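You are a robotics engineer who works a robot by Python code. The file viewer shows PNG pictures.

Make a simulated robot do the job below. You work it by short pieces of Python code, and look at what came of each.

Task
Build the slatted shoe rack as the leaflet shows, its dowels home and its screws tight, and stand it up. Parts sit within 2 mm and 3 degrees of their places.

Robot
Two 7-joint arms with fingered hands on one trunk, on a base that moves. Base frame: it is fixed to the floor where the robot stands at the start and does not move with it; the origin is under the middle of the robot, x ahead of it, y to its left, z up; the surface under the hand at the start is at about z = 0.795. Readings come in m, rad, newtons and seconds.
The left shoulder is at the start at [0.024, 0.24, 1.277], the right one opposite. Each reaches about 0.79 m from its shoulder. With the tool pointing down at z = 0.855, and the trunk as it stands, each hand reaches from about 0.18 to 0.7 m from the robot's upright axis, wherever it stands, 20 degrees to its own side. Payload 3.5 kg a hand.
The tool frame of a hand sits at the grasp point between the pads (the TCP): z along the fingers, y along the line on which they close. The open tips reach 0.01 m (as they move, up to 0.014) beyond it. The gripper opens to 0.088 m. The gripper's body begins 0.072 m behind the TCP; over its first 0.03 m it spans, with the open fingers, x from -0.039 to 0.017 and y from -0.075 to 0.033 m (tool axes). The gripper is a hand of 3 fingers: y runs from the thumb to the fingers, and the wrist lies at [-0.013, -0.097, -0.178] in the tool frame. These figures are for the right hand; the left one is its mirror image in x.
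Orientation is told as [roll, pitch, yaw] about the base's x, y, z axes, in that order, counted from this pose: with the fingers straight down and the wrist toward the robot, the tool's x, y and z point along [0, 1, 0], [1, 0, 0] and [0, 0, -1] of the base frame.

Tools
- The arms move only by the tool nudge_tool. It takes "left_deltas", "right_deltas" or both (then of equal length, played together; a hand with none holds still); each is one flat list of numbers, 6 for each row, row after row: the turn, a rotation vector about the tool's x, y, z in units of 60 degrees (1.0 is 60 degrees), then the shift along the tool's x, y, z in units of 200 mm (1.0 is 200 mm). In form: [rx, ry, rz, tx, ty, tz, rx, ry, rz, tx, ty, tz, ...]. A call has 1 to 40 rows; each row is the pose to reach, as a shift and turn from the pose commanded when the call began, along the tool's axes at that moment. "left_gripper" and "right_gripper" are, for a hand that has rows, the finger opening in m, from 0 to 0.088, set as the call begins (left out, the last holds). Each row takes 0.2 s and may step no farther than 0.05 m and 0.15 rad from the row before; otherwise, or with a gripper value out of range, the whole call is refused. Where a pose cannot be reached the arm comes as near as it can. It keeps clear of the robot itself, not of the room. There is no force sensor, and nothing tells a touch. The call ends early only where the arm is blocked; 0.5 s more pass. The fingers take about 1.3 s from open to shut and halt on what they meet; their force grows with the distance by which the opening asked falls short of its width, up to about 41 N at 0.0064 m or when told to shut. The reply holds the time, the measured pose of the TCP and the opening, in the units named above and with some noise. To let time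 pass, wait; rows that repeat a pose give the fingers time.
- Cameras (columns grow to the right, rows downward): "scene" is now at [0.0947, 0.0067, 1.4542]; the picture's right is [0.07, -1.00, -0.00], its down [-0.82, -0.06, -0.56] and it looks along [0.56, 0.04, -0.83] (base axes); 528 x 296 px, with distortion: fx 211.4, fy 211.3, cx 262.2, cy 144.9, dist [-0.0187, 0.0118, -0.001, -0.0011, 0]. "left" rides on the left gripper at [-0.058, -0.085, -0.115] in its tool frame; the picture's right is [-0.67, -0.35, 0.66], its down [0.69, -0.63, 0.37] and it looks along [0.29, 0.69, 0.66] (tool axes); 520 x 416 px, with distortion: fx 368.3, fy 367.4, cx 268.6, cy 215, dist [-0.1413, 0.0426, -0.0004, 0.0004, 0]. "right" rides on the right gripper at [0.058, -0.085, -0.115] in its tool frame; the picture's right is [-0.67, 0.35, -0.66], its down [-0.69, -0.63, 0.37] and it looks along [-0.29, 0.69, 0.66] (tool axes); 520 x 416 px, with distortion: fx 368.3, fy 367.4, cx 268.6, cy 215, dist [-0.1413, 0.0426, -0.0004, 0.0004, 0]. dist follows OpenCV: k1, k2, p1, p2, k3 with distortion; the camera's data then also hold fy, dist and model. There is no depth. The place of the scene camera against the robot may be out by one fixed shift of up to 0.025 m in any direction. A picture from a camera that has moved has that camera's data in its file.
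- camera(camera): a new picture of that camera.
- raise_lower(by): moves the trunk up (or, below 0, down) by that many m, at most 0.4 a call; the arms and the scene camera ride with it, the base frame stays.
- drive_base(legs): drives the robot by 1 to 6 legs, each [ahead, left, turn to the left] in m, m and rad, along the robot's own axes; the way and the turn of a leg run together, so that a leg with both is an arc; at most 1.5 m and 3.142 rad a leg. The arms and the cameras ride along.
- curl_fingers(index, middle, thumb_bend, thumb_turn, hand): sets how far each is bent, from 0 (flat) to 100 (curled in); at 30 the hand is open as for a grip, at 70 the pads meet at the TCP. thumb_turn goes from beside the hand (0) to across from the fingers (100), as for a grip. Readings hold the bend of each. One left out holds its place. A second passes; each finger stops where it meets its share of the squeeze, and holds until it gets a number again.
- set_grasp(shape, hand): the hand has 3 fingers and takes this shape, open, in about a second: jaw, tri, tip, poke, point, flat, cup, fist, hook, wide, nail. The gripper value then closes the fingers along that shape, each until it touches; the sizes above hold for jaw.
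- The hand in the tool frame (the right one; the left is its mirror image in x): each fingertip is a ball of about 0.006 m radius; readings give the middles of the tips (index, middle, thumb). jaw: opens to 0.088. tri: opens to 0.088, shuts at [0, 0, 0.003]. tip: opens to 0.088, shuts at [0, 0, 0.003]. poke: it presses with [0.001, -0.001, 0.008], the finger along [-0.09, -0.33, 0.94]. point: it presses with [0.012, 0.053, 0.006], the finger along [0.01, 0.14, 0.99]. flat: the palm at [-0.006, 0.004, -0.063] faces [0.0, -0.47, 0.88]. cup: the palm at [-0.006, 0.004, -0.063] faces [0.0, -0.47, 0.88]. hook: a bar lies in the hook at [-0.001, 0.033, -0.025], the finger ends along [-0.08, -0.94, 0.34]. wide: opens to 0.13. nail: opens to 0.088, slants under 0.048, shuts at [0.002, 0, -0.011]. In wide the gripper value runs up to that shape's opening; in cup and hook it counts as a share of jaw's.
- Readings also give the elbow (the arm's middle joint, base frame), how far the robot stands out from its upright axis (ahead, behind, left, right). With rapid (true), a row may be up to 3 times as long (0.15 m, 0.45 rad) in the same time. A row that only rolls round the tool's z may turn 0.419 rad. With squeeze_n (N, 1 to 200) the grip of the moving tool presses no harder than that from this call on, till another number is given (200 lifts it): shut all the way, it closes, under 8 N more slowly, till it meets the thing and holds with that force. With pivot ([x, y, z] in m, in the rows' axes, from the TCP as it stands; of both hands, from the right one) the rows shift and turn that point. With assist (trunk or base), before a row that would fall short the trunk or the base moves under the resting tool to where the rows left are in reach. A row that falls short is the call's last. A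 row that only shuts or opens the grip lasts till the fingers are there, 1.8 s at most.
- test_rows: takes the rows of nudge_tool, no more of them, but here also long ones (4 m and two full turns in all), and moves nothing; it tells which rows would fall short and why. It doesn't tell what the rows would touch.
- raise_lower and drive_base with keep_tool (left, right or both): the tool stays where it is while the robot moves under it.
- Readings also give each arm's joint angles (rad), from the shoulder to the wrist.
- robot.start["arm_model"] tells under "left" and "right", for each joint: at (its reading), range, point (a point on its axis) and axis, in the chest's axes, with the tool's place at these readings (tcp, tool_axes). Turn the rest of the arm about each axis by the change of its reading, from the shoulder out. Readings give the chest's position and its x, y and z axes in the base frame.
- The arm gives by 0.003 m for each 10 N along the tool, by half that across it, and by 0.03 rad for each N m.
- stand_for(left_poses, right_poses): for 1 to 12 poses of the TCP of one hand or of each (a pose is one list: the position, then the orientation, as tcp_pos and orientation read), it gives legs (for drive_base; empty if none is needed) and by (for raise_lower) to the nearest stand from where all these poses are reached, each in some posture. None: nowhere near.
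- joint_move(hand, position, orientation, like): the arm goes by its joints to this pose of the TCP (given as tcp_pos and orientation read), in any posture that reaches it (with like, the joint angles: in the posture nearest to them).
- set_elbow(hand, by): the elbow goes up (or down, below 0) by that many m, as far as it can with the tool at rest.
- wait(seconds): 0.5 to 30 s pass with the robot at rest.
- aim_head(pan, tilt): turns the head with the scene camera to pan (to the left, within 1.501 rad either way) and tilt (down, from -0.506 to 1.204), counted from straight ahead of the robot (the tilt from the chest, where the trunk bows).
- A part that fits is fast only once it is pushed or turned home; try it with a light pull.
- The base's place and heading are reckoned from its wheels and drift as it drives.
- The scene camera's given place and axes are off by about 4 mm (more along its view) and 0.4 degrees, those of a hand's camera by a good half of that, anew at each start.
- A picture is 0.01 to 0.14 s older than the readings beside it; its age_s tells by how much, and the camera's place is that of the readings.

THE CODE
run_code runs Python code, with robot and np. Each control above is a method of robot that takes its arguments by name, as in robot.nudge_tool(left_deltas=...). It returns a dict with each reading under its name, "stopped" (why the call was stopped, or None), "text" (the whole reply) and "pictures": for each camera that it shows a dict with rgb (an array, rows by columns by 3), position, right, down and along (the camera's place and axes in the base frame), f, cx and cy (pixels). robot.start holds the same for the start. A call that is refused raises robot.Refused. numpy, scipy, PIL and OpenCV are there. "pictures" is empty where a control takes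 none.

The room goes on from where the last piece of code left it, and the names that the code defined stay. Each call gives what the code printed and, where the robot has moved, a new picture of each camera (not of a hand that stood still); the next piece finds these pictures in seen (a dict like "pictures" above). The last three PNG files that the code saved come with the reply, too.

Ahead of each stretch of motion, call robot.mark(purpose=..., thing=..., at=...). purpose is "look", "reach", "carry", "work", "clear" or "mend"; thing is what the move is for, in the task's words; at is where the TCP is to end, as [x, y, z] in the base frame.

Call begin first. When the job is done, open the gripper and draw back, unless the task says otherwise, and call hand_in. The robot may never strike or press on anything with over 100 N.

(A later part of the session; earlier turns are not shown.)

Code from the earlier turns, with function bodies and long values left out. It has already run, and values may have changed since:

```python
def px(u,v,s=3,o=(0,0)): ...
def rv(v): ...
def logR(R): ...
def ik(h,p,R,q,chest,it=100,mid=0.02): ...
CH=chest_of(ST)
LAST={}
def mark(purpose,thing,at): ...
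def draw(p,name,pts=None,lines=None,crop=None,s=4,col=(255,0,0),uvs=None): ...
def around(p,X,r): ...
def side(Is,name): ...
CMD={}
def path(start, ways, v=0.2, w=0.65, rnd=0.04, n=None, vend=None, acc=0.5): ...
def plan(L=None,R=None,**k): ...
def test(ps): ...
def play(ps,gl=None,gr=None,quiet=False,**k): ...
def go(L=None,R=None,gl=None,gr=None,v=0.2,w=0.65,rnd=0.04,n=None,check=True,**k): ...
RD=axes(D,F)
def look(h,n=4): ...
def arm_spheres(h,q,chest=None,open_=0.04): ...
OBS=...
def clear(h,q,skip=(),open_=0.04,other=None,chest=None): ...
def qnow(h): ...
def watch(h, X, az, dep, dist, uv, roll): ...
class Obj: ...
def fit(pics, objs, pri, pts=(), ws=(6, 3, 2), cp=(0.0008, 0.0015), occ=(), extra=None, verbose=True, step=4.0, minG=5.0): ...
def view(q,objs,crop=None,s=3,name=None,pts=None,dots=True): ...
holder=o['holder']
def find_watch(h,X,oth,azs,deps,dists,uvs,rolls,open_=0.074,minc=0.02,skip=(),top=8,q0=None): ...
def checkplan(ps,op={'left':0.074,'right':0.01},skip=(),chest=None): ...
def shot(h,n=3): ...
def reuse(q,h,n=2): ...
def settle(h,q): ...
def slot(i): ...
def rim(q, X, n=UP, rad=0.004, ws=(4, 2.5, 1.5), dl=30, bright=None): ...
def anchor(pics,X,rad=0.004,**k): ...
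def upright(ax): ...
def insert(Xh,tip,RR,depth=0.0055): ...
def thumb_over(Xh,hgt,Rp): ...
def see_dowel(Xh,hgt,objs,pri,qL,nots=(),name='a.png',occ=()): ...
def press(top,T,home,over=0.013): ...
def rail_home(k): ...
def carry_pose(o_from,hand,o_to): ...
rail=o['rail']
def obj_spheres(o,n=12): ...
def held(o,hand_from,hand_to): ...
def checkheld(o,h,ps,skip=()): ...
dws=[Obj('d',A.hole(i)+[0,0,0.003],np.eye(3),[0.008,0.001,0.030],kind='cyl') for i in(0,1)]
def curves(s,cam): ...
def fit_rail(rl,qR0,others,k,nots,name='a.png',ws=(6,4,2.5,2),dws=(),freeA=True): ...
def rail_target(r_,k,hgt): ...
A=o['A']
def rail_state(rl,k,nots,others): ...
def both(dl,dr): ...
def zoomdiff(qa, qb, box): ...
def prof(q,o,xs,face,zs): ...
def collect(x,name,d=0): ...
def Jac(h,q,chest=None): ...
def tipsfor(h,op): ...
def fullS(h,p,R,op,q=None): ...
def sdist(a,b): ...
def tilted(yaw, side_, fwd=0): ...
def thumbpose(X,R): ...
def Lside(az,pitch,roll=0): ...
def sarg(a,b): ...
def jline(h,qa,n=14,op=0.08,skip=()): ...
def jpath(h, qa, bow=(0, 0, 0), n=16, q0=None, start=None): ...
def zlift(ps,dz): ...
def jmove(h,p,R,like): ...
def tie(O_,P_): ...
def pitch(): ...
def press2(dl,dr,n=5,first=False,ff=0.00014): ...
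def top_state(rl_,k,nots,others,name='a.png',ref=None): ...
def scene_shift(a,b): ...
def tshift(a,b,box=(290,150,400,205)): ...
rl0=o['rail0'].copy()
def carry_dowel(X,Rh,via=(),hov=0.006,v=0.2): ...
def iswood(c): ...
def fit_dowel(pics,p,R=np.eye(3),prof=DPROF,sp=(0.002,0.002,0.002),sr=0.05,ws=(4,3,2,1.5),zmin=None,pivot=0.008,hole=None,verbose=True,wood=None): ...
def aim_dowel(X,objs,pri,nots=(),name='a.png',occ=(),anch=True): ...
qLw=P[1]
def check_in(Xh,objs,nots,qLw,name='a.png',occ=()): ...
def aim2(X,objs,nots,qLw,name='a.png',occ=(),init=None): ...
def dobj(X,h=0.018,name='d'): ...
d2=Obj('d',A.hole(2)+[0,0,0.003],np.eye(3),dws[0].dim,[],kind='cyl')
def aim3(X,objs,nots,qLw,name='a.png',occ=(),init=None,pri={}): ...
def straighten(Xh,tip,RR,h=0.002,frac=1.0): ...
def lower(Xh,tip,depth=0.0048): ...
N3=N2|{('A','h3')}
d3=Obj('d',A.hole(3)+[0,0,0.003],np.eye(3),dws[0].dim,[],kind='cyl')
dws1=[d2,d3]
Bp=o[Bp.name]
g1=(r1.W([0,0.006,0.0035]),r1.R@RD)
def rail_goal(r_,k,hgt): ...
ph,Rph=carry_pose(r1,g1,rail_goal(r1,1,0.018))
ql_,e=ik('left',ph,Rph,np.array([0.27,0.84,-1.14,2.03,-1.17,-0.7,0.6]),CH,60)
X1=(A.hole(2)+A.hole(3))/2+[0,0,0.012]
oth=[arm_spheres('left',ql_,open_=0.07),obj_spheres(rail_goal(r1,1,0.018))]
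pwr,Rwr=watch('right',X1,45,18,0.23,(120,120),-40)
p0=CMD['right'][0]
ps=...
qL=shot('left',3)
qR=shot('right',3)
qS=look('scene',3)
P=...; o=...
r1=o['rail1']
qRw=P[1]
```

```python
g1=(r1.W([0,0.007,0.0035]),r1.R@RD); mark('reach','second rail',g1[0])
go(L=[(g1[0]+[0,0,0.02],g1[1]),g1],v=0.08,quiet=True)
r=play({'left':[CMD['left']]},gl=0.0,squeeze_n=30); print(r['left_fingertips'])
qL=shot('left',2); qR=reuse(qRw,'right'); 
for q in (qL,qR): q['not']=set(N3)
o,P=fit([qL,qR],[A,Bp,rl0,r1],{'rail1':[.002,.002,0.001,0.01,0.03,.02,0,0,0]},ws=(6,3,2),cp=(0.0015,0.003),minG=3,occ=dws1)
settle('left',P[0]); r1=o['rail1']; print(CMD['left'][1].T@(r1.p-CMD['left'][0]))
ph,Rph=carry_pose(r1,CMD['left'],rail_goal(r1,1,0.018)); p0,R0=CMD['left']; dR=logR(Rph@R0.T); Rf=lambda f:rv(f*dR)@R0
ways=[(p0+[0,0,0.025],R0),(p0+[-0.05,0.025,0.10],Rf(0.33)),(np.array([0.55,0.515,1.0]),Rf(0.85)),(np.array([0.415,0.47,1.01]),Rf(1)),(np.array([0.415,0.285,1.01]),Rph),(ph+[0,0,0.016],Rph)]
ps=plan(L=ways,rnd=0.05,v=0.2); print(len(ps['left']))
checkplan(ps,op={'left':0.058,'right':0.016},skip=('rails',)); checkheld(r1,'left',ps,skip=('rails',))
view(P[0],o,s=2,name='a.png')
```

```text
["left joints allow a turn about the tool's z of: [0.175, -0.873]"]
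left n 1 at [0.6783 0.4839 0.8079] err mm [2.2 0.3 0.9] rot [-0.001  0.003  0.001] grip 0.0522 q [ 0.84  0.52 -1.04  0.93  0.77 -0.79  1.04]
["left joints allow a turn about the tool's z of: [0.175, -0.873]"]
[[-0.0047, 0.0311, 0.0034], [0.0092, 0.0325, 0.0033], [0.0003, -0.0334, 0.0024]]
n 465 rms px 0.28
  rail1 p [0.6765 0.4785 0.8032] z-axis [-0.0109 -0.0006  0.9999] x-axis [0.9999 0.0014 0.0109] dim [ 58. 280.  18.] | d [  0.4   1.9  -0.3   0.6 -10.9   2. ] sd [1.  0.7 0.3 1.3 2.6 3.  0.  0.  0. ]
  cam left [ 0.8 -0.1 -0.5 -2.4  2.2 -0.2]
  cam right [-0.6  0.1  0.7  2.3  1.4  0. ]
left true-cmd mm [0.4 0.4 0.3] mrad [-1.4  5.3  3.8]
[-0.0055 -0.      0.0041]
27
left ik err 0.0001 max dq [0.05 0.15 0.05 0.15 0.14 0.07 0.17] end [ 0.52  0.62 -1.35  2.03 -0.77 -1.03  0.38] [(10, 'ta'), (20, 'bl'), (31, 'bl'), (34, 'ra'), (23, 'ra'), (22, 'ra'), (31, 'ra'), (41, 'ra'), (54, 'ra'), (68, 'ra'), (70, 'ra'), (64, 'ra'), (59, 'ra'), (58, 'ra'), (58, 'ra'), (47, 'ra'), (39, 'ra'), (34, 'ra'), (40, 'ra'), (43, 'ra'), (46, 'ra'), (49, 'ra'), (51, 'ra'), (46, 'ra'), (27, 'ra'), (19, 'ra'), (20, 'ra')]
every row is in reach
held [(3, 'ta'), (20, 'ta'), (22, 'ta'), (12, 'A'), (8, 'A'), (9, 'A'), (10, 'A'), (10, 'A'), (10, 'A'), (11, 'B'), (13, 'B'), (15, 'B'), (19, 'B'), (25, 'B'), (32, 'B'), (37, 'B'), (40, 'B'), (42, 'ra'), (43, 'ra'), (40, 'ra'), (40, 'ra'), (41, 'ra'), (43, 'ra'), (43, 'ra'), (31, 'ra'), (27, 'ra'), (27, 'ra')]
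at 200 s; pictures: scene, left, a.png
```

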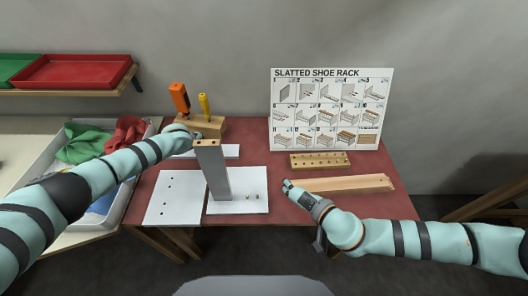

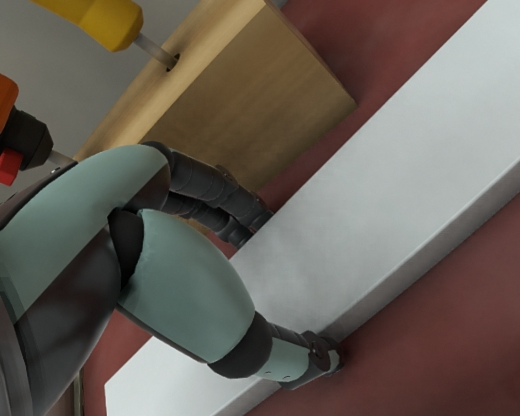

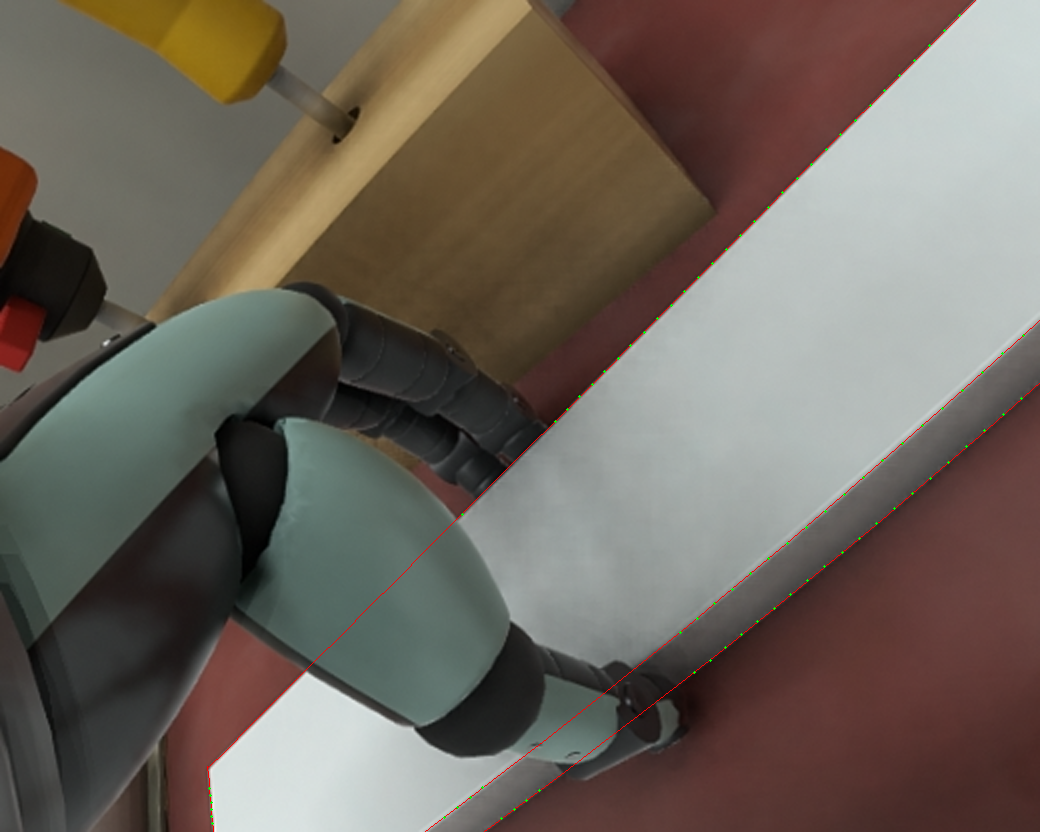

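```python
ways=[(p0+[0,0,0.03],R0),(p0+[-0.05,0.025,0.125],Rf(0.33)),(np.array([0.55,0.515,1.015]),Rf(0.85)),(np.array([0.415,0.47,1.015]),Rf(1)),(np.array([0.415,0.285,1.01]),Rph),(ph+[0,0,0.016],Rph)]
ps=plan(L=ways,rnd=0.05,v=0.2); checkheld(r1,'left',ps,skip=('rails',)); print(test(ps).split('\n')[0])
hand0=CMD['left']; mark('carry','second rail',ph-[0,0,0.018])
play(ps)
rl=held(r1,hand0,CMD['left']); del OBS['rails']
o,P=fit_rail(rl,qRw,[rl0,Bp],1,N3,ws=(14,9,6,4,2.5,2),dws=dws1,freeA=False)
view(P[0],o,s=2,name='b.png')
```

```text
held [(3, 'ta'), (23, 'ta'), (30, 'A'), (23, 'A'), (24, 'A'), (29, 'A'), (33, 'A'), (34, 'A'), (33, 'A'), (33, 'B'), (33, 'B'), (35, 'B'), (37, 'B'), (42, 'B'), (47, 'B'), (51, 'B'), (47, 'ra'), (42, 'ra'), (43, 'ra'), (40, 'ra'), (40, 'ra'), (41, 'ra'), (43, 'ra'), (43, 'ra'), (31, 'ra'), (27, 'ra'), (27, 'ra')]
every row is in reach
left n 27 at [0.483  0.2812 0.9924] err mm [ 3.5 -0.3  0.6] rot [-0.002  0.002  0.002] grip 0.0437 q [ 0.53  0.62 -1.36  2.02 -0.76 -1.04  0.39]
["left joints allow a turn about the tool's z of: [4.538, -2.094]"]
n 669 rms px 0.33
  rail1 p [0.4866 0.2775 0.9854] z-axis [-0.9992 -0.0398 -0.005 ] x-axis [ 0.0399 -0.9992 -0.0087] dim [ 57.6 280.1  18.2] | d [ 3.  -4.1 -0.9  8.8 -4.7  6.8] sd [0.2 0.2 0.3 1.3 1.5 4.  0.2 0.5 0.2]
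  cam left [ 0.1 -1.1  2.7  2.  -1.   2. ]
  cam right [-0.1  0.2 -0.2  1.3  0.8  0.3]
  cam scene [-1.4 -0.8  4.1  0.   3.7 -3.3]
holes mm [array([ 3.5, -2.9, 33.2]), array([ 3.8, -2.9, 32.9])] rot [ 0.0088 -0.0047  0.0068]
at 206 s; pictures: scene, left, a.png, b.png
```

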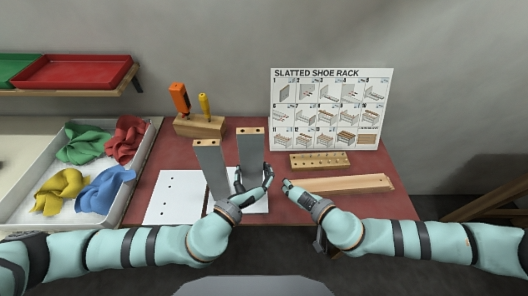

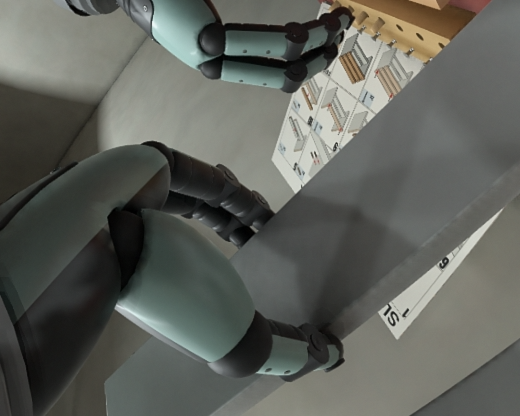

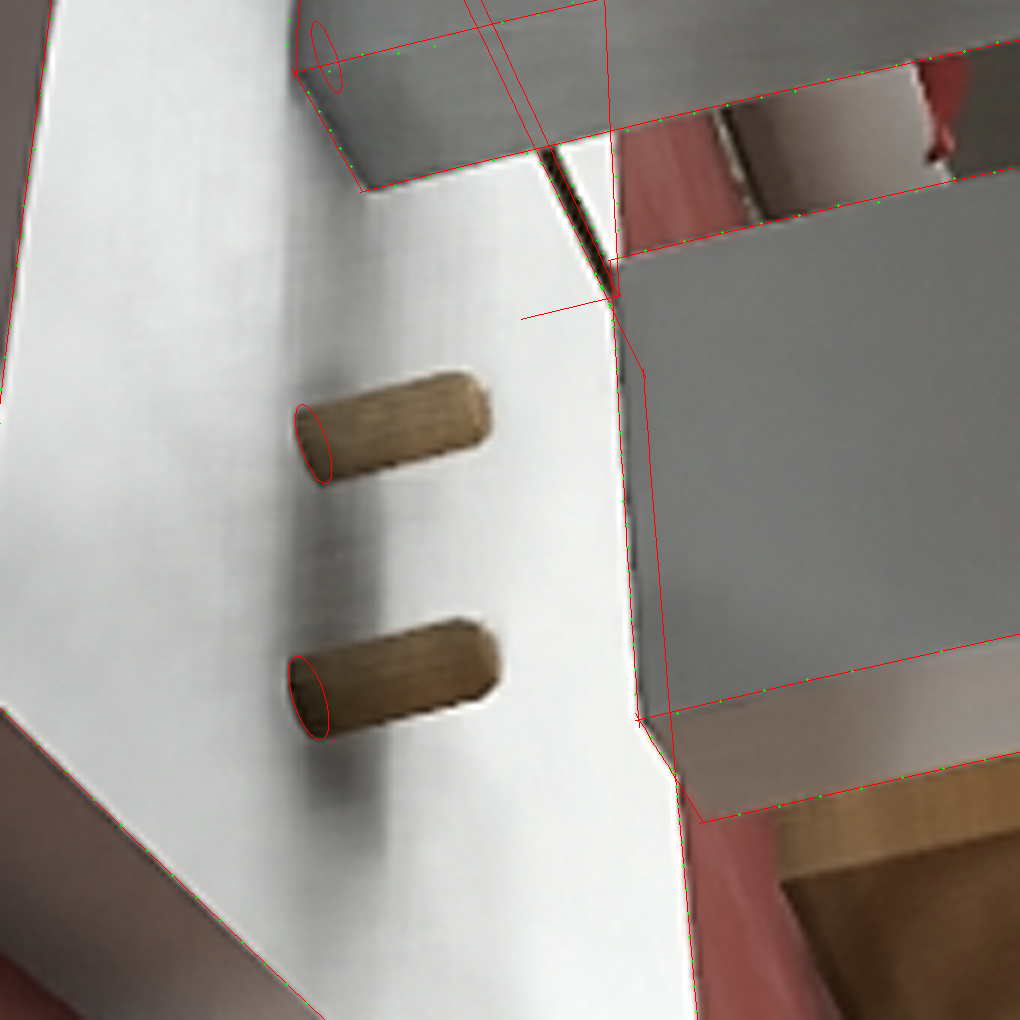

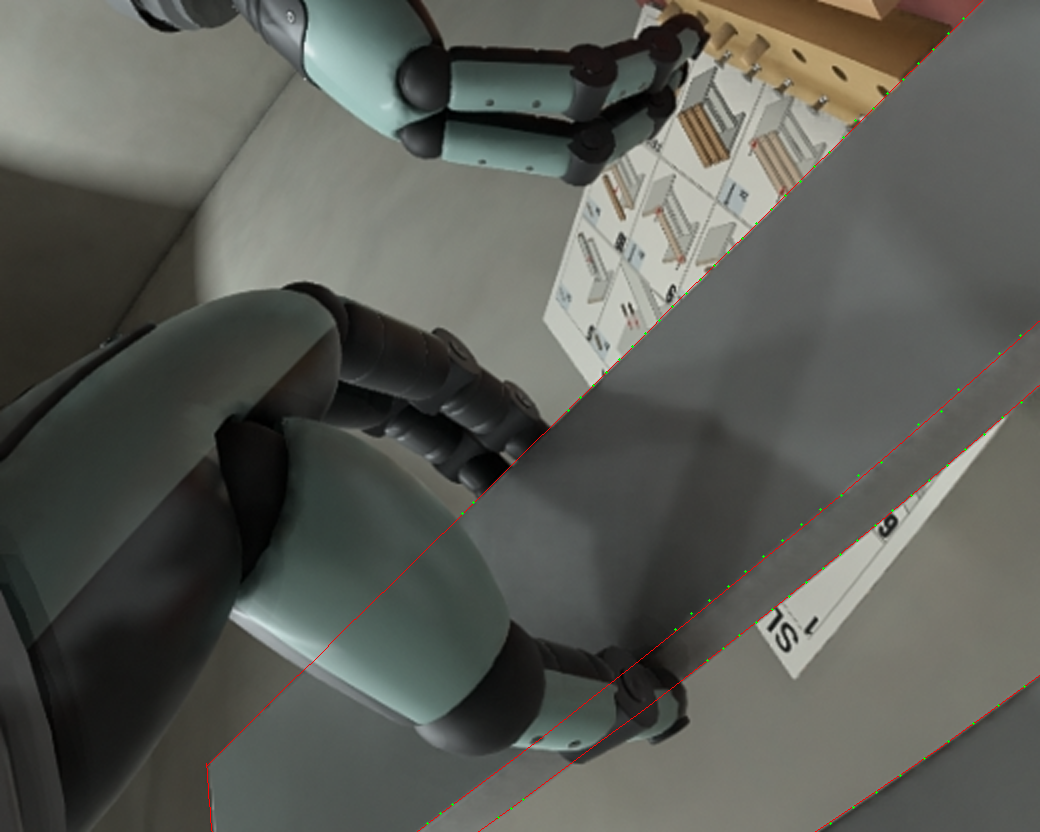

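```python
rl=o['rail1']; settle('left',P[0]); hand0=CMD['left']
tg=carry_pose(rl,hand0,rail_goal(rl,1,0.021)); mark('carry','second rail',tg[0]-[0,0,0.008])
go(L=[tg],n=4,quiet=True)
rl=held(rl,hand0,CMD['left'])
o,P=fit_rail(rl,qRw,[rl0,Bp],1,N3,ws=(5,3,2),dws=dws1,freeA=False)
```

```text
left true-cmd mm [ 2.9 -4.  -1.1] mrad [-0.9  0.7  1.2]
["left joints allow a turn about the tool's z of: [4.538, -1.92]"]
n 656 rms px 0.31
  rail1 p [0.4836 0.2821 0.9744] z-axis [-0.9996 -0.0292 -0.0031] x-axis [ 0.0292 -0.9996 -0.0015] dim [ 57.7 280.3  18.1] | d [-0.   0.4  1.1  1.6 -3.1 -3.9] sd [0.2 0.1 0.3 1.3 1.4 3.9 0.2 0.5 0.2]
  cam left [ 0.7 -0.3  2.7  1.4 -0.4  2.3]
  cam right [-0.   0.1 -0.1  1.4  0.5 -0.2]
  cam scene [-1.4 -0.8  4.2  0.2  3.7 -3.2]
holes mm [array([ 0.5,  0.6, 21.9]), array([ 0.4,  0.6, 21.9])] rot [ 0.0016 -0.0031 -0.0039]
at 207 s; pictures: scene, left, a.png
```

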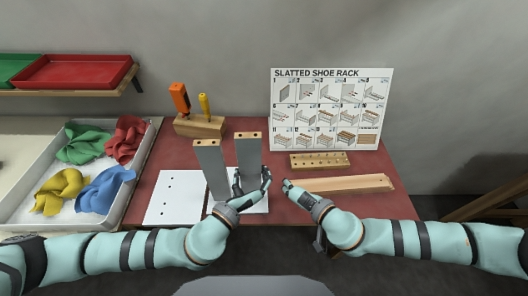

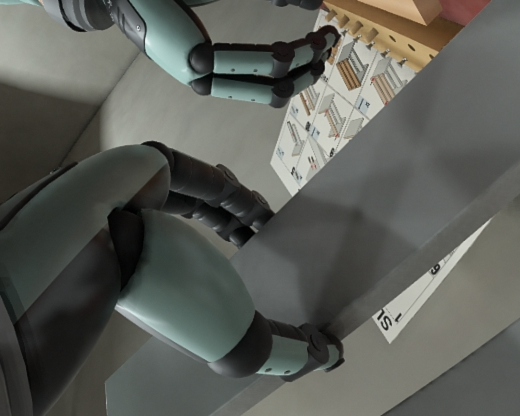

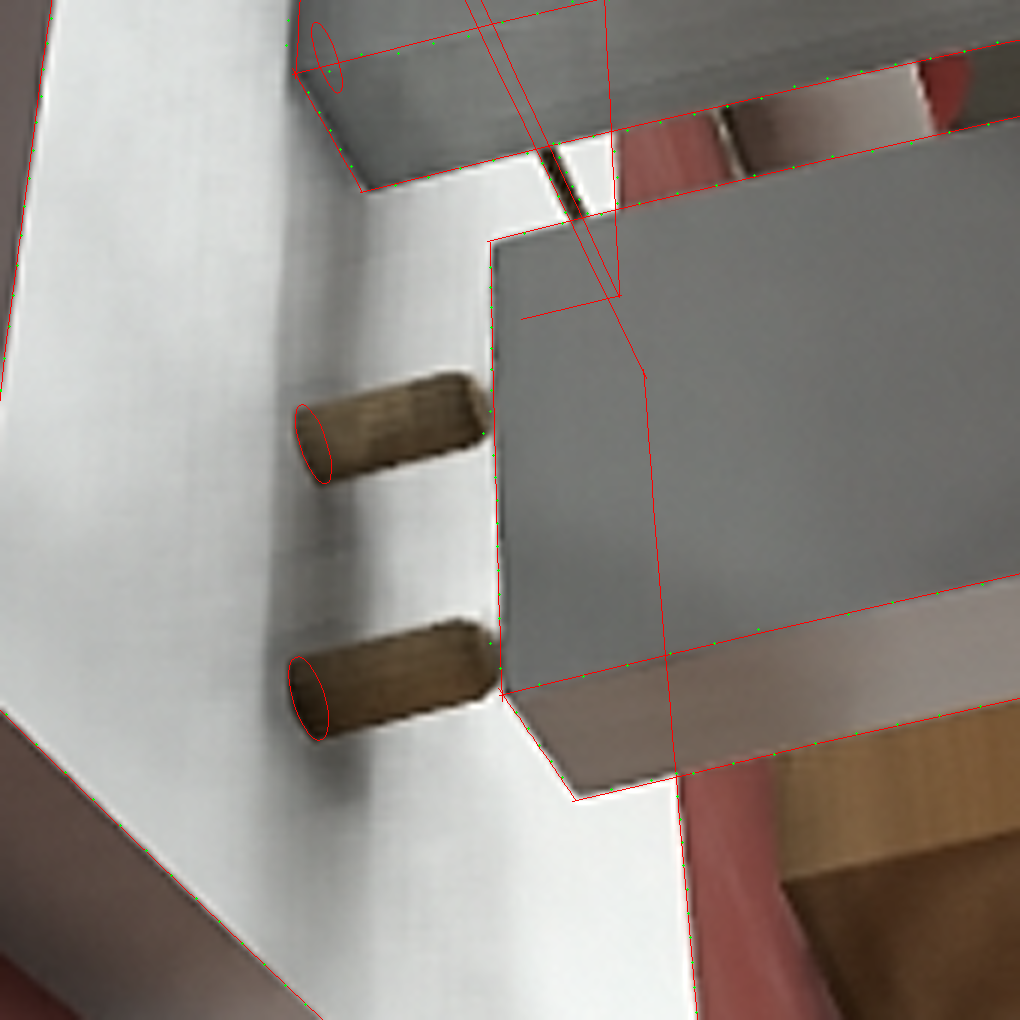

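```python
rl=o['rail1']; settle('left',P[0]); hand0=CMD['left']; p0,R0=hand0; d=np.array([-0.0002,-0.0006,0])
mark('work','second rail',p0+d-[0,0,0.011])
play({'left':[(p0+d-[0,0,z],R0) for z in(0.001,0.0025,0.004,0.0055,0.007,0.0085,0.0105,0.0125)]},squeeze_n=41)
rl.p=rl.p+d-[0,0,0.009]
o,P=fit_rail(rl,qRw,[rl0,Bp],1,N3,ws=(7,5,3,2),dws=dws1,freeA=False); print(LAST['left_fingertips'])
```

```text
left true-cmd mm [-0.4  0.6  1.3] mrad [ 1.3 -2.1  1.6]
left n 8 at [0.4786 0.2842 0.9709] err mm [-0.3  2.6  3.4] rot [-0.011 -0.006  0.003] grip 0.039 q [ 0.5   0.61 -1.37  1.96 -0.88 -1.    0.48]
["left joints allow a turn about the tool's z of: [4.712, -1.92]"]
n 544 rms px 0.38
  rail1 p [0.4834 0.2825 0.9673] z-axis [-0.999   0.0262 -0.037 ] x-axis [-0.0274 -0.9991  0.0319] dim [ 58.5 281.   17.5] | d [ -0.    1.1   1.9 -33.4 -33.9 -56.1] sd [0.5 0.5 0.5 2.6 2.5 6.2 0.3 0.7 0.2]
  cam left [ 1.   1.  -0.1 -1.5  0.8 -1.1]
  cam right [-0.1 -0.1 -0.4  1.5  1.  -0.8]
  cam scene [-0.1 -0.5  3.4  0.7  3.1 -2. ]
holes mm [array([ 5.8, -3.7, 14.1]), array([ 3.9, -3.7, 15.2])] rot [-0.0318 -0.0371 -0.0599]
[[0.0008, 0.0322, 0.0025], [0.0101, 0.0316, 0.0036], [0.0, -0.0317, 0.003]]
at 209 s; pictures: scene, left, a.png
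```

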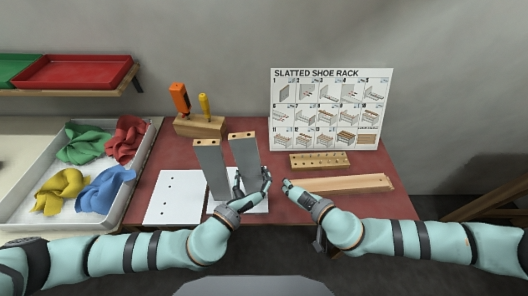

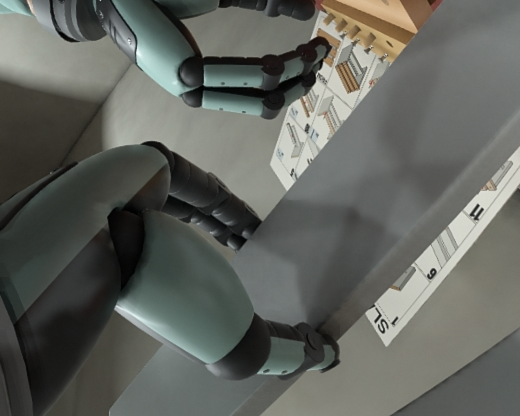

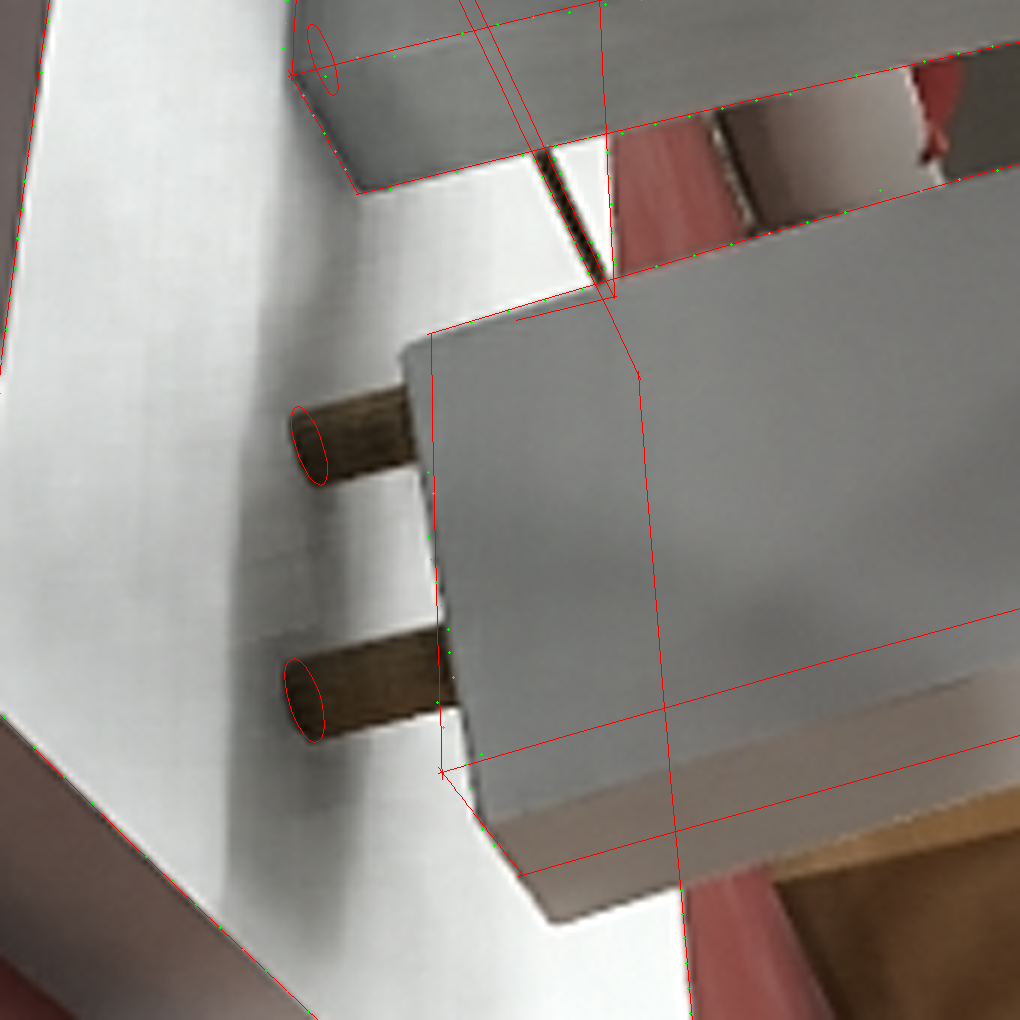

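```python
qR=P[1]; cr=around(qR,A.W([-0.036,-0.046,0.03]),85); cr=[int(max(0,c)) for c in cr[:2]]
qL=shot('left',3); qS=look('scene',4); qS['cam']='scene'; qR=reuse(qR,'right',3)
side([draw(qS,None,crop=(185,120,300,225),s=8),draw(qR,None,crop=(60,0,330,230),s=3.6)],'b.png')
ri=rl.copy(); 
pts=[(1,lambda o:o['rail1'].W([-0.029,-0.14,0.009]),np.array(px(398,350,6,cr))),(1,lambda o:o['rail1'].W([0.029,-0.14,0.009]),np.array(px(483,826,6,cr))),(1,lambda o:o['rail1'].W([0.029,-0.14,-0.009]),np.array(px(553,927,6,cr)))]
for q in (qL,qR,qS): q['not']=set(N3)
qS['S']=np.concatenate([arm_spheres(h,qnow(h),open_=0.06) for h in('left','right')]); qS['cp']=(0.003,0.004); qL['cp']=(0.0015,0.003); qR['cp']=(0.0005,0.001)
ri.dim=np.array([0.0578,0.280,0.018]); ri.R=rv([-0.07,-0.01,-0.1])@ri.R
o,P=fit([qL,qR,qS],[A,rl0,Bp,ri],{'rail1':[.006,.006,.006,.1,.1,.2,0,0,0]},pts=pts,ws=(16,10,6,3,2),minG=3,occ=dws1); r_=o['rail1']
print('holes mm',[((r_.hole(j)-A.hole(2+j))*1e3).round(1) for j in(0,1)],'rot',logR(r_.R@rail_home(1).R.T))
view(P[1],o,crop=around(P[1],A.W([-0.036,-0.046,0.03]),85),s=6,name='a.png'); view(P[0],o,s=2,name='c.png')
```

```text
n 692 rms px 0.28
  rail1 p [0.4822 0.2802 0.9701] z-axis [-0.9994 -0.0122  0.0315] x-axis [ 0.0157 -0.9932  0.1157] dim [ 57.8 280.   18. ] | d [ -1.2  -1.2   4.7 -46.4  47.4  82.8] sd [0.2 0.2 0.1 1.3 1.5 3.3 0.  0.  0. ]
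  cam left [-1.  -1.2  1.5  2.1  1.   1.2]
  cam right [-0.   0.1 -0.   0.5  0.3 -0.1]
  cam scene [-3.8 -1.7  7.9 -0.4  5.4 -7.7]
holes mm [array([ -5.3, -17.8,  17. ]), array([ -5.9, -17.6,  20.7])] rot [-0.1167  0.0288 -0.0191]
at 209 s; pictures: b.png, a.png, c.png
```

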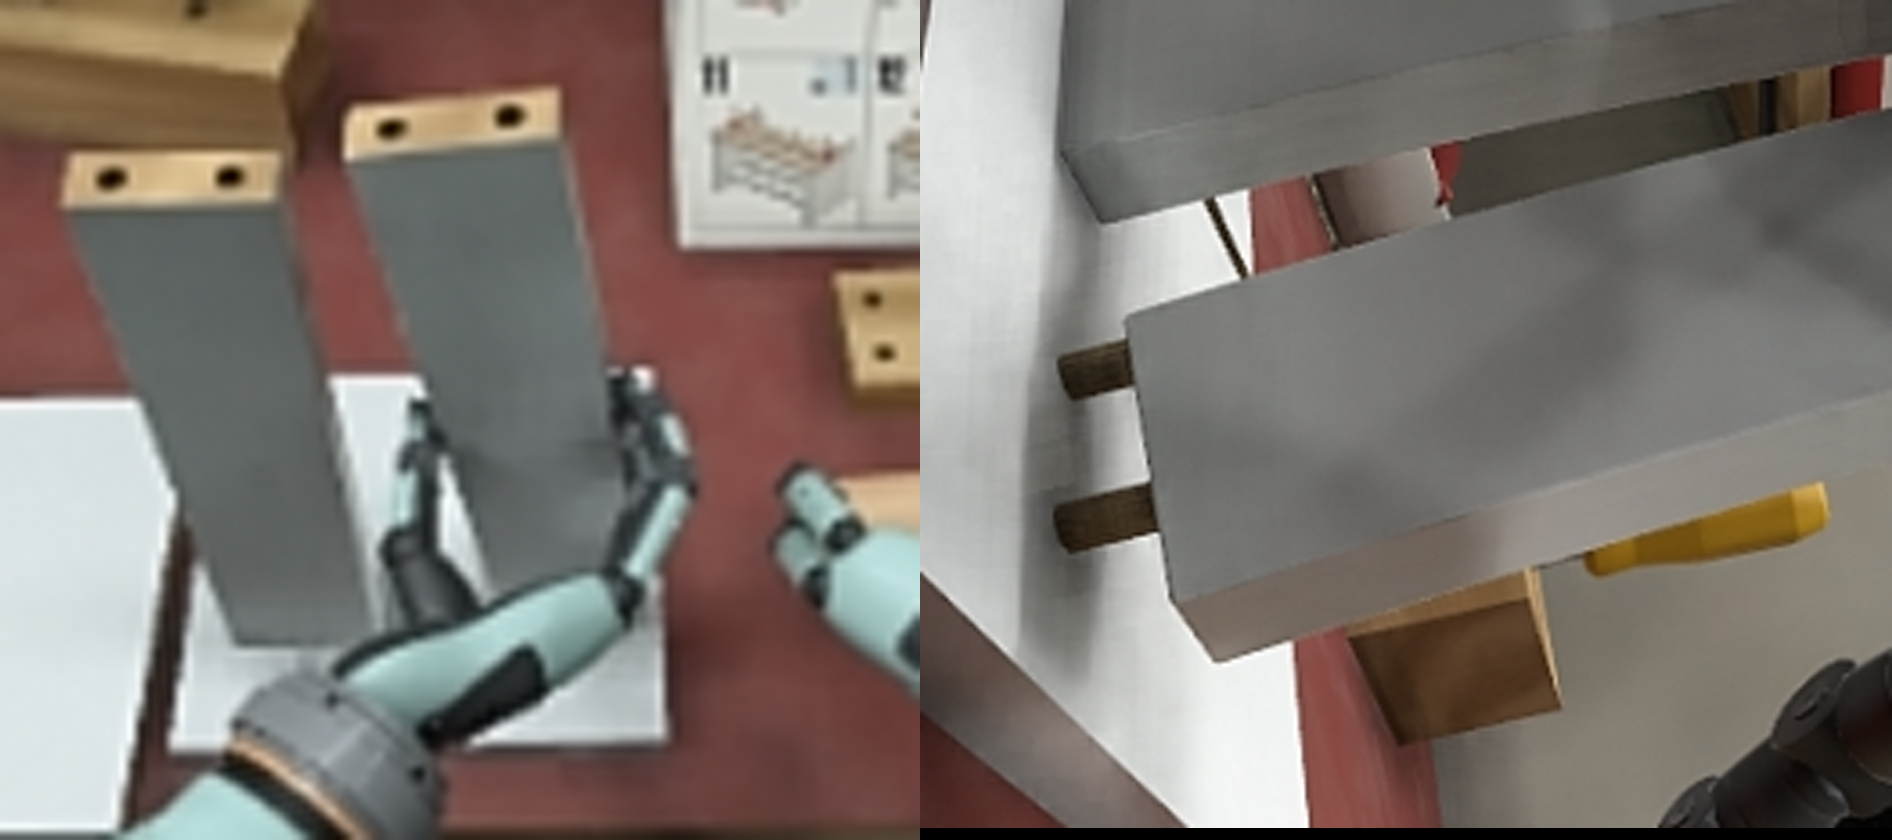

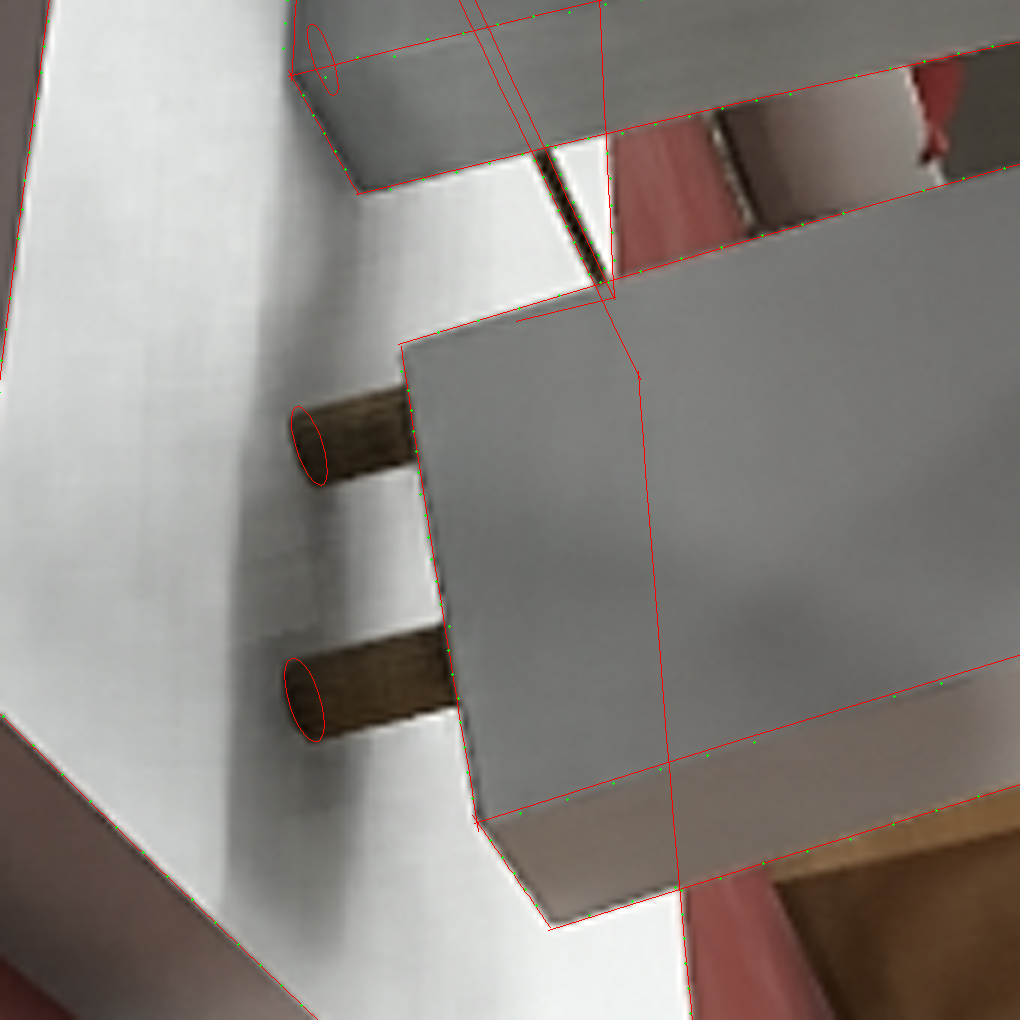

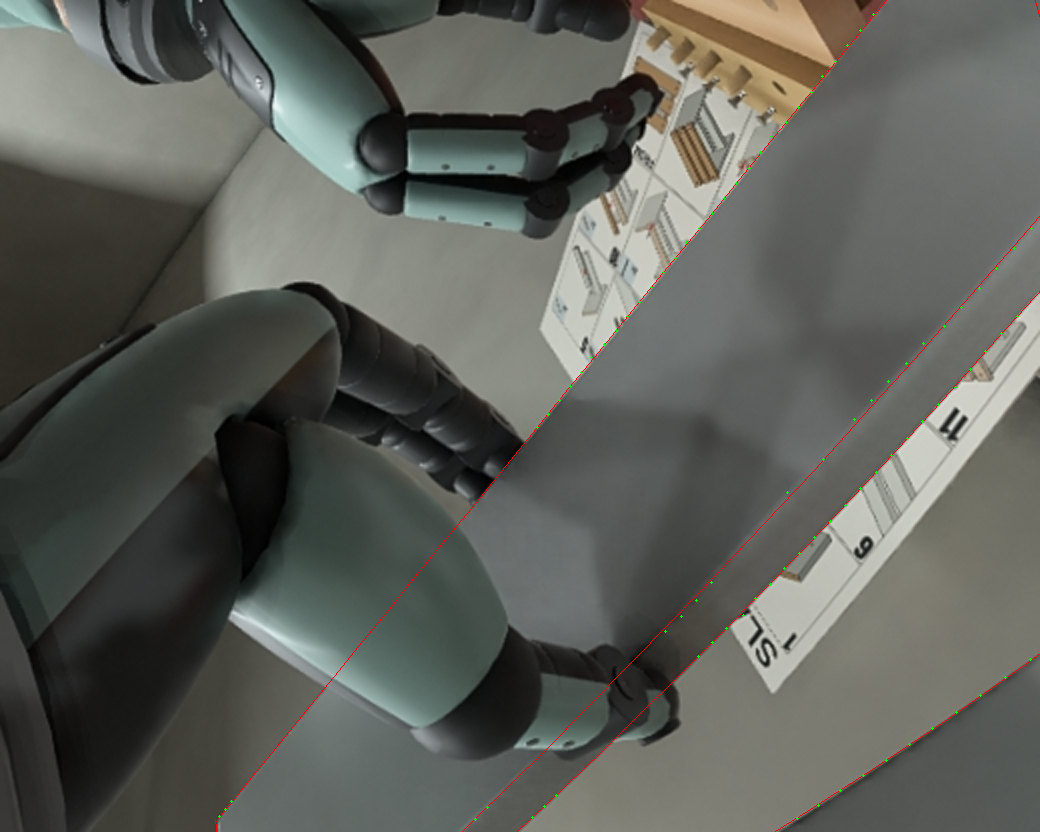

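```python
rl=r_; settle('left',P[0]); p0,R0=CMD['left']; mark('mend','second rail',p0+[0,0,0.014])
r=play({'left':path((p0,R0),[(p0+[0,0,0.016],R0)],n=4)},squeeze_n=30); print(r['left_fingertips'])
def fit_rail2(rl,qR0,others,k,nots,name='a.png',ws=(16,10,6,3,2),dws=(),sr=0.05):
    qL=shot('left',2); qR=reuse(qR0,'right'); qS=look('scene',3); qS['cam']='scene'
    for q in (qL,qR,qS): q['not']=set(nots)
    qS['S']=np.concatenate([arm_spheres(h,qnow(h),open_=0.06) for h in('left','right')]); qL['cp']=(0.0015,0.003); qS['cp']=(0.003,0.004); qR['cp']=(0.0005,0.001)
    o,P=fit([qL,qR,qS],[A]+others+[rl],{rl.name:[.005,.005,.005,sr,sr,sr,0,0,0]},ws=ws,step=4,minG=3,occ=dws); r_=o[rl.name]
    print('holes mm',[((r_.hole(j)-o['A'].hole(2*k+j))*1e3).round(1) for j in(0,1)],'rot',logR(r_.R@rail_home(k).R.T))
    view(P[1],o,crop=around(P[1],o['A'].W([-0.036,0.046*(1-2*k),0.03]),85),s=6,name=name); return o,P
rl.p=rl.p+[0,0,0.013]
o,P=fit_rail2(rl,qRw,[rl0,Bp],1,N3,dws=dws1); view(P[0],o,s=2,name='b.png')
```

```text
left true-cmd mm [-1.1 -0.4  3.7] mrad [-10.6  -5.6   1.8]
left n 4 at [0.4794 0.2863 0.9833] err mm [ 1.6  5.  -4. ] rot [-0.    -0.001  0.003] grip 0.0404 q [ 0.53  0.63 -1.38  2.02 -0.8  -1.03  0.43]
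["left joints allow a turn about the tool's z of: [4.538, -1.92]"]
[[-0.0078, 0.0304, 0.0031], [0.008, 0.0318, 0.003], [0.0047, -0.0331, 0.0026]]
n 455 rms px 0.51
  rail1 p [0.4832 0.2708 0.9847] z-axis [-0.9833 -0.1642  0.078 ] x-axis [ 0.1645 -0.9864 -0.002 ] dim [ 57.8 280.   18. ] | d [  1.   -9.4   1.6 113.4  56.9 146.6] sd [0.5 0.6 0.3 3.1 2.5 7.3 0.  0.  0. ]
  cam left [ 0.1  0.   0.1  0.2 -0.3  1.2]
  cam right [ 0.1  4.5 -0.4 -3.8  1.3 -0.8]
  cam scene [13.5  0.6 -2.9  2.4 -5.3  2. ]
holes mm [array([-13.3, -12.6,  32.9]), array([ -9.1, -12.1,  32.8])] rot [-0.0058  0.078   0.1322]
at 210 s; pictures: scene, left, a.png, b.png
```

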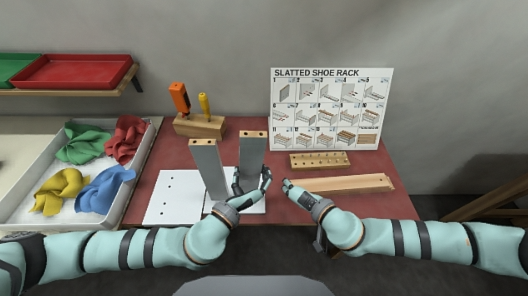

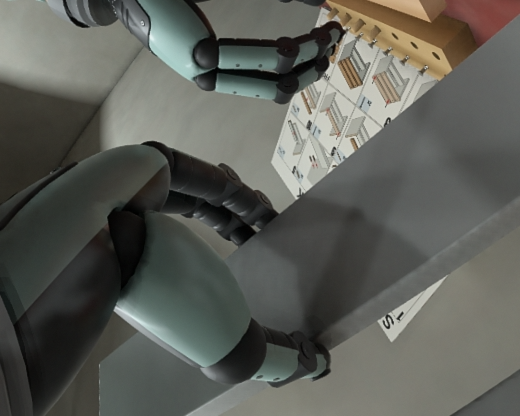

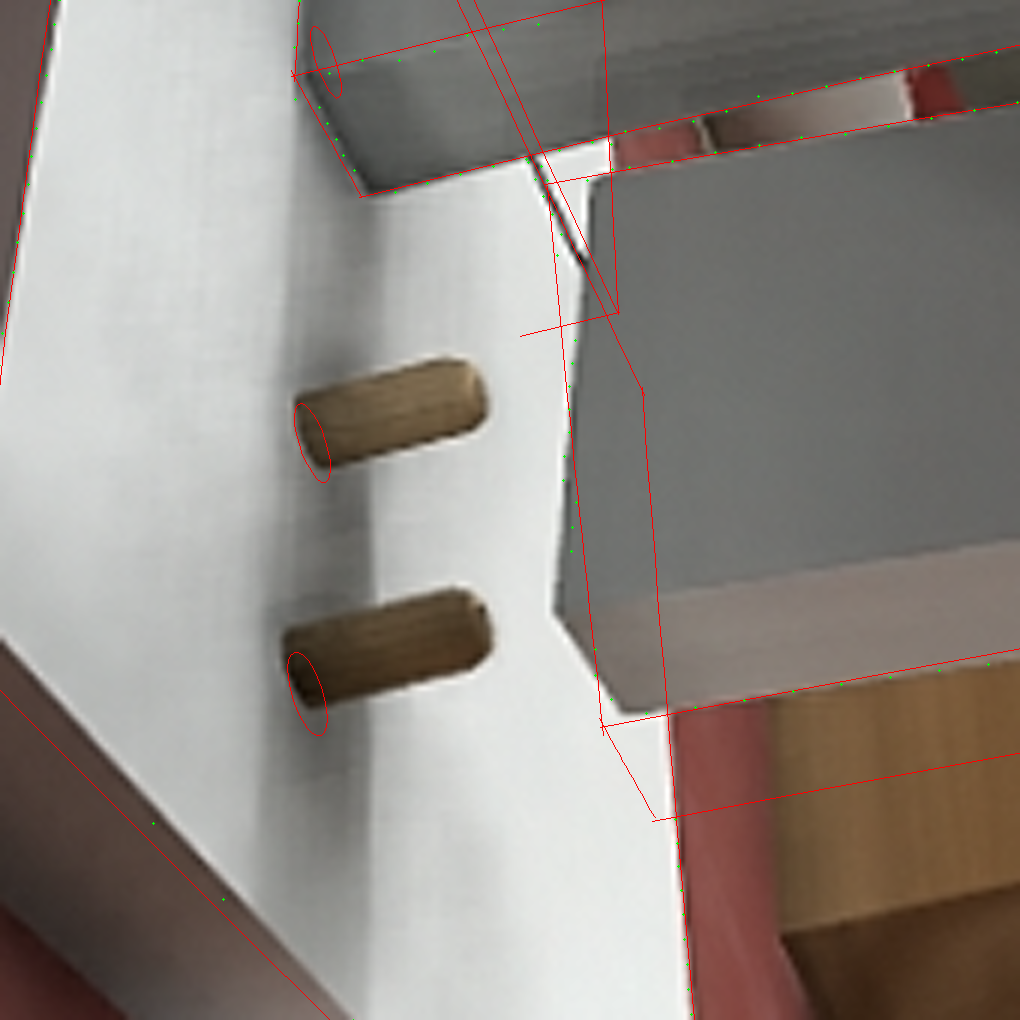

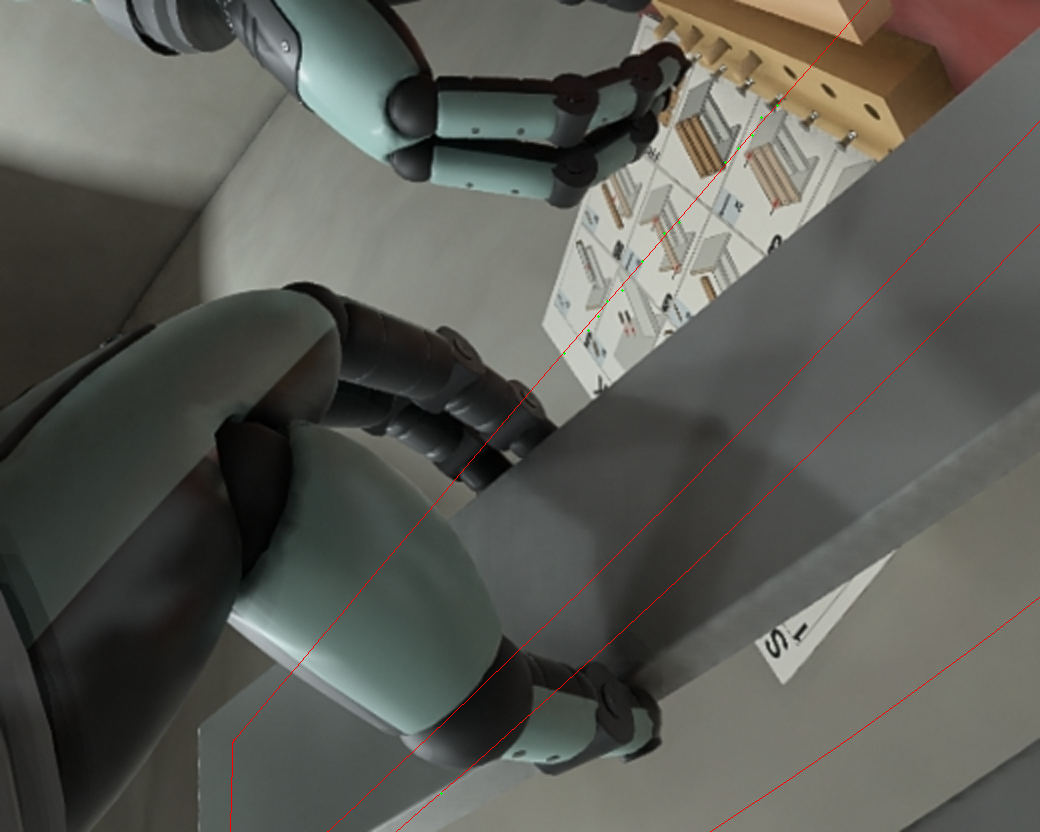

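```python
relA=lambda o_,A_:(A_.R.T@(o_.p-A_.p),A_.R.T@o_.R)
def onA(o_,rel,A_):
    k=o_.copy(); k.p=A_.p+A_.R@rel[0]; k.R=A_.R@rel[1]; return k
rel0=relA(rl0,A)
qL=shot('left',3); qR=reuse(qRw,'right',3); qS=look('scene',4); qS['cam']='scene'
for q in (qL,qR,qS): q['not']=set(N3)
qS['S']=np.concatenate([arm_spheres(h,qnow(h),open_=0.06) for h in('left','right')]); qL['cp']=(0.0015,0.003); qS['cp']=(0.003,0.004); qR['cp']=(0.0005,0.001)
ri=rl.copy(); ri.R=rv([0.07,0,0])@rail_home(1).R; ri.p=np.array([0.483,0.281,0.984])
Ai=A.copy(); Ai.p=A.p+[0.001,0.005,0]; Ai.R=rv([0,0,-0.02])@A.R
pts=[(1,lambda o:o['rail1'].W([-0.029,-0.14,0.009]),np.array(px(590,181,6,cr))),(1,lambda o:o['rail1'].W([0.029,-0.14,0.009]),np.array(px(552,613,6,cr))),(1,lambda o:o['rail1'].W([0.029,-0.14,-0.009]),np.array(px(617,716,6,cr)))]
def tieA(O_,P_):
    t=onA(rl0,rel0,O_['A']); return np.r_[(O_['rail0'].p-t.p)/0.0004,logR(O_['rail0'].R@t.R.T)/0.002]
o,P=fit([qL,qR,qS],[Ai,onA(rl0,rel0,Ai),Bp,holder,ri],{'rail1':[.006,.006,.006,.1,.1,.1,0,0,0],'A':[.006,.006,0,0,0,.05,0,0,0],'rail0':[.01,.01,.001,.004,.004,.05,0,0,0],'B':[.003,.003,0,0,0,.02,0,0,0]},pts=pts,ws=(16,10,6,3,2),minG=3,extra=tieA); r_=o['rail1']
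print('holes mm',[((r_.hole(j)-o['A'].hole(2+j))*1e3).round(1) for j in(0,1)],'rot',logR(r_.R@rail_home(1).R.T))
view(P[1],o,s=2,name='a.png'); view(P[0],o,s=2,name='c.png'); view(P[2],o,crop=(130,110,330,230),s=7,name='b.png')
```

```text
n 808 rms px 0.29
  A p [0.5182 0.3368 0.8033] z-axis [0. 0. 1.] x-axis [1.     0.0049 0.    ] dim [170. 190.  18.] | d [-0.9  3.   0.   0.   0.  -8.2] sd [0.4 0.4 0.  0.  0.  1.6 0.  0.  0. ]
  rail0 p [0.4823 0.382  0.9521] z-axis [-1.     -0.0068  0.004 ] x-axis [ 0.0068 -1.     -0.0037] dim [ 57.8 279.9  17.9] | d [-1.1  3.6 -0.4 -1.2  0.3 -8.9] sd [0.4 0.4 0.2 1.4 1.3 2.6 0.  0.  0. ]
  B p [0.4938 0.5214 0.8027] z-axis [0. 0. 1.] x-axis [-0.0007 -1.      0.    ] dim [170. 190.  18.] | d [ -0.6   1.8   0.    0.    0.  -13.9] sd [0.9 0.6 0.  0.  0.  5.7 0.  0.  0. ]
  rail1 p [0.4827 0.282  0.9817] z-axis [-0.9991 -0.0416 -0.0114] x-axis [ 0.0425 -0.9937 -0.1036] dim [ 57.8 280.   18. ] | d [-0.3  1.  -2.3 34.1 -7.8  8.8] sd [0.4 0.4 0.1 1.2 1.3 3.  0.  0.  0. ]
  cam left [-1.7 -1.5  3.2  3.4 -1.7  0.8]
  cam right [ 0.4  0.1 -1.2 -0.1  0.8  0.8]
  cam scene [-2.2 -3.4  4.5 -4.5  4.6 -2.1]
holes mm [array([ 0.6,  5.9, 31.8]), array([ 1.9,  6.1, 28.5])] rot [ 0.1041 -0.0075  0.0091]
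at 210 s; pictures: a.png, c.png, b.png
```

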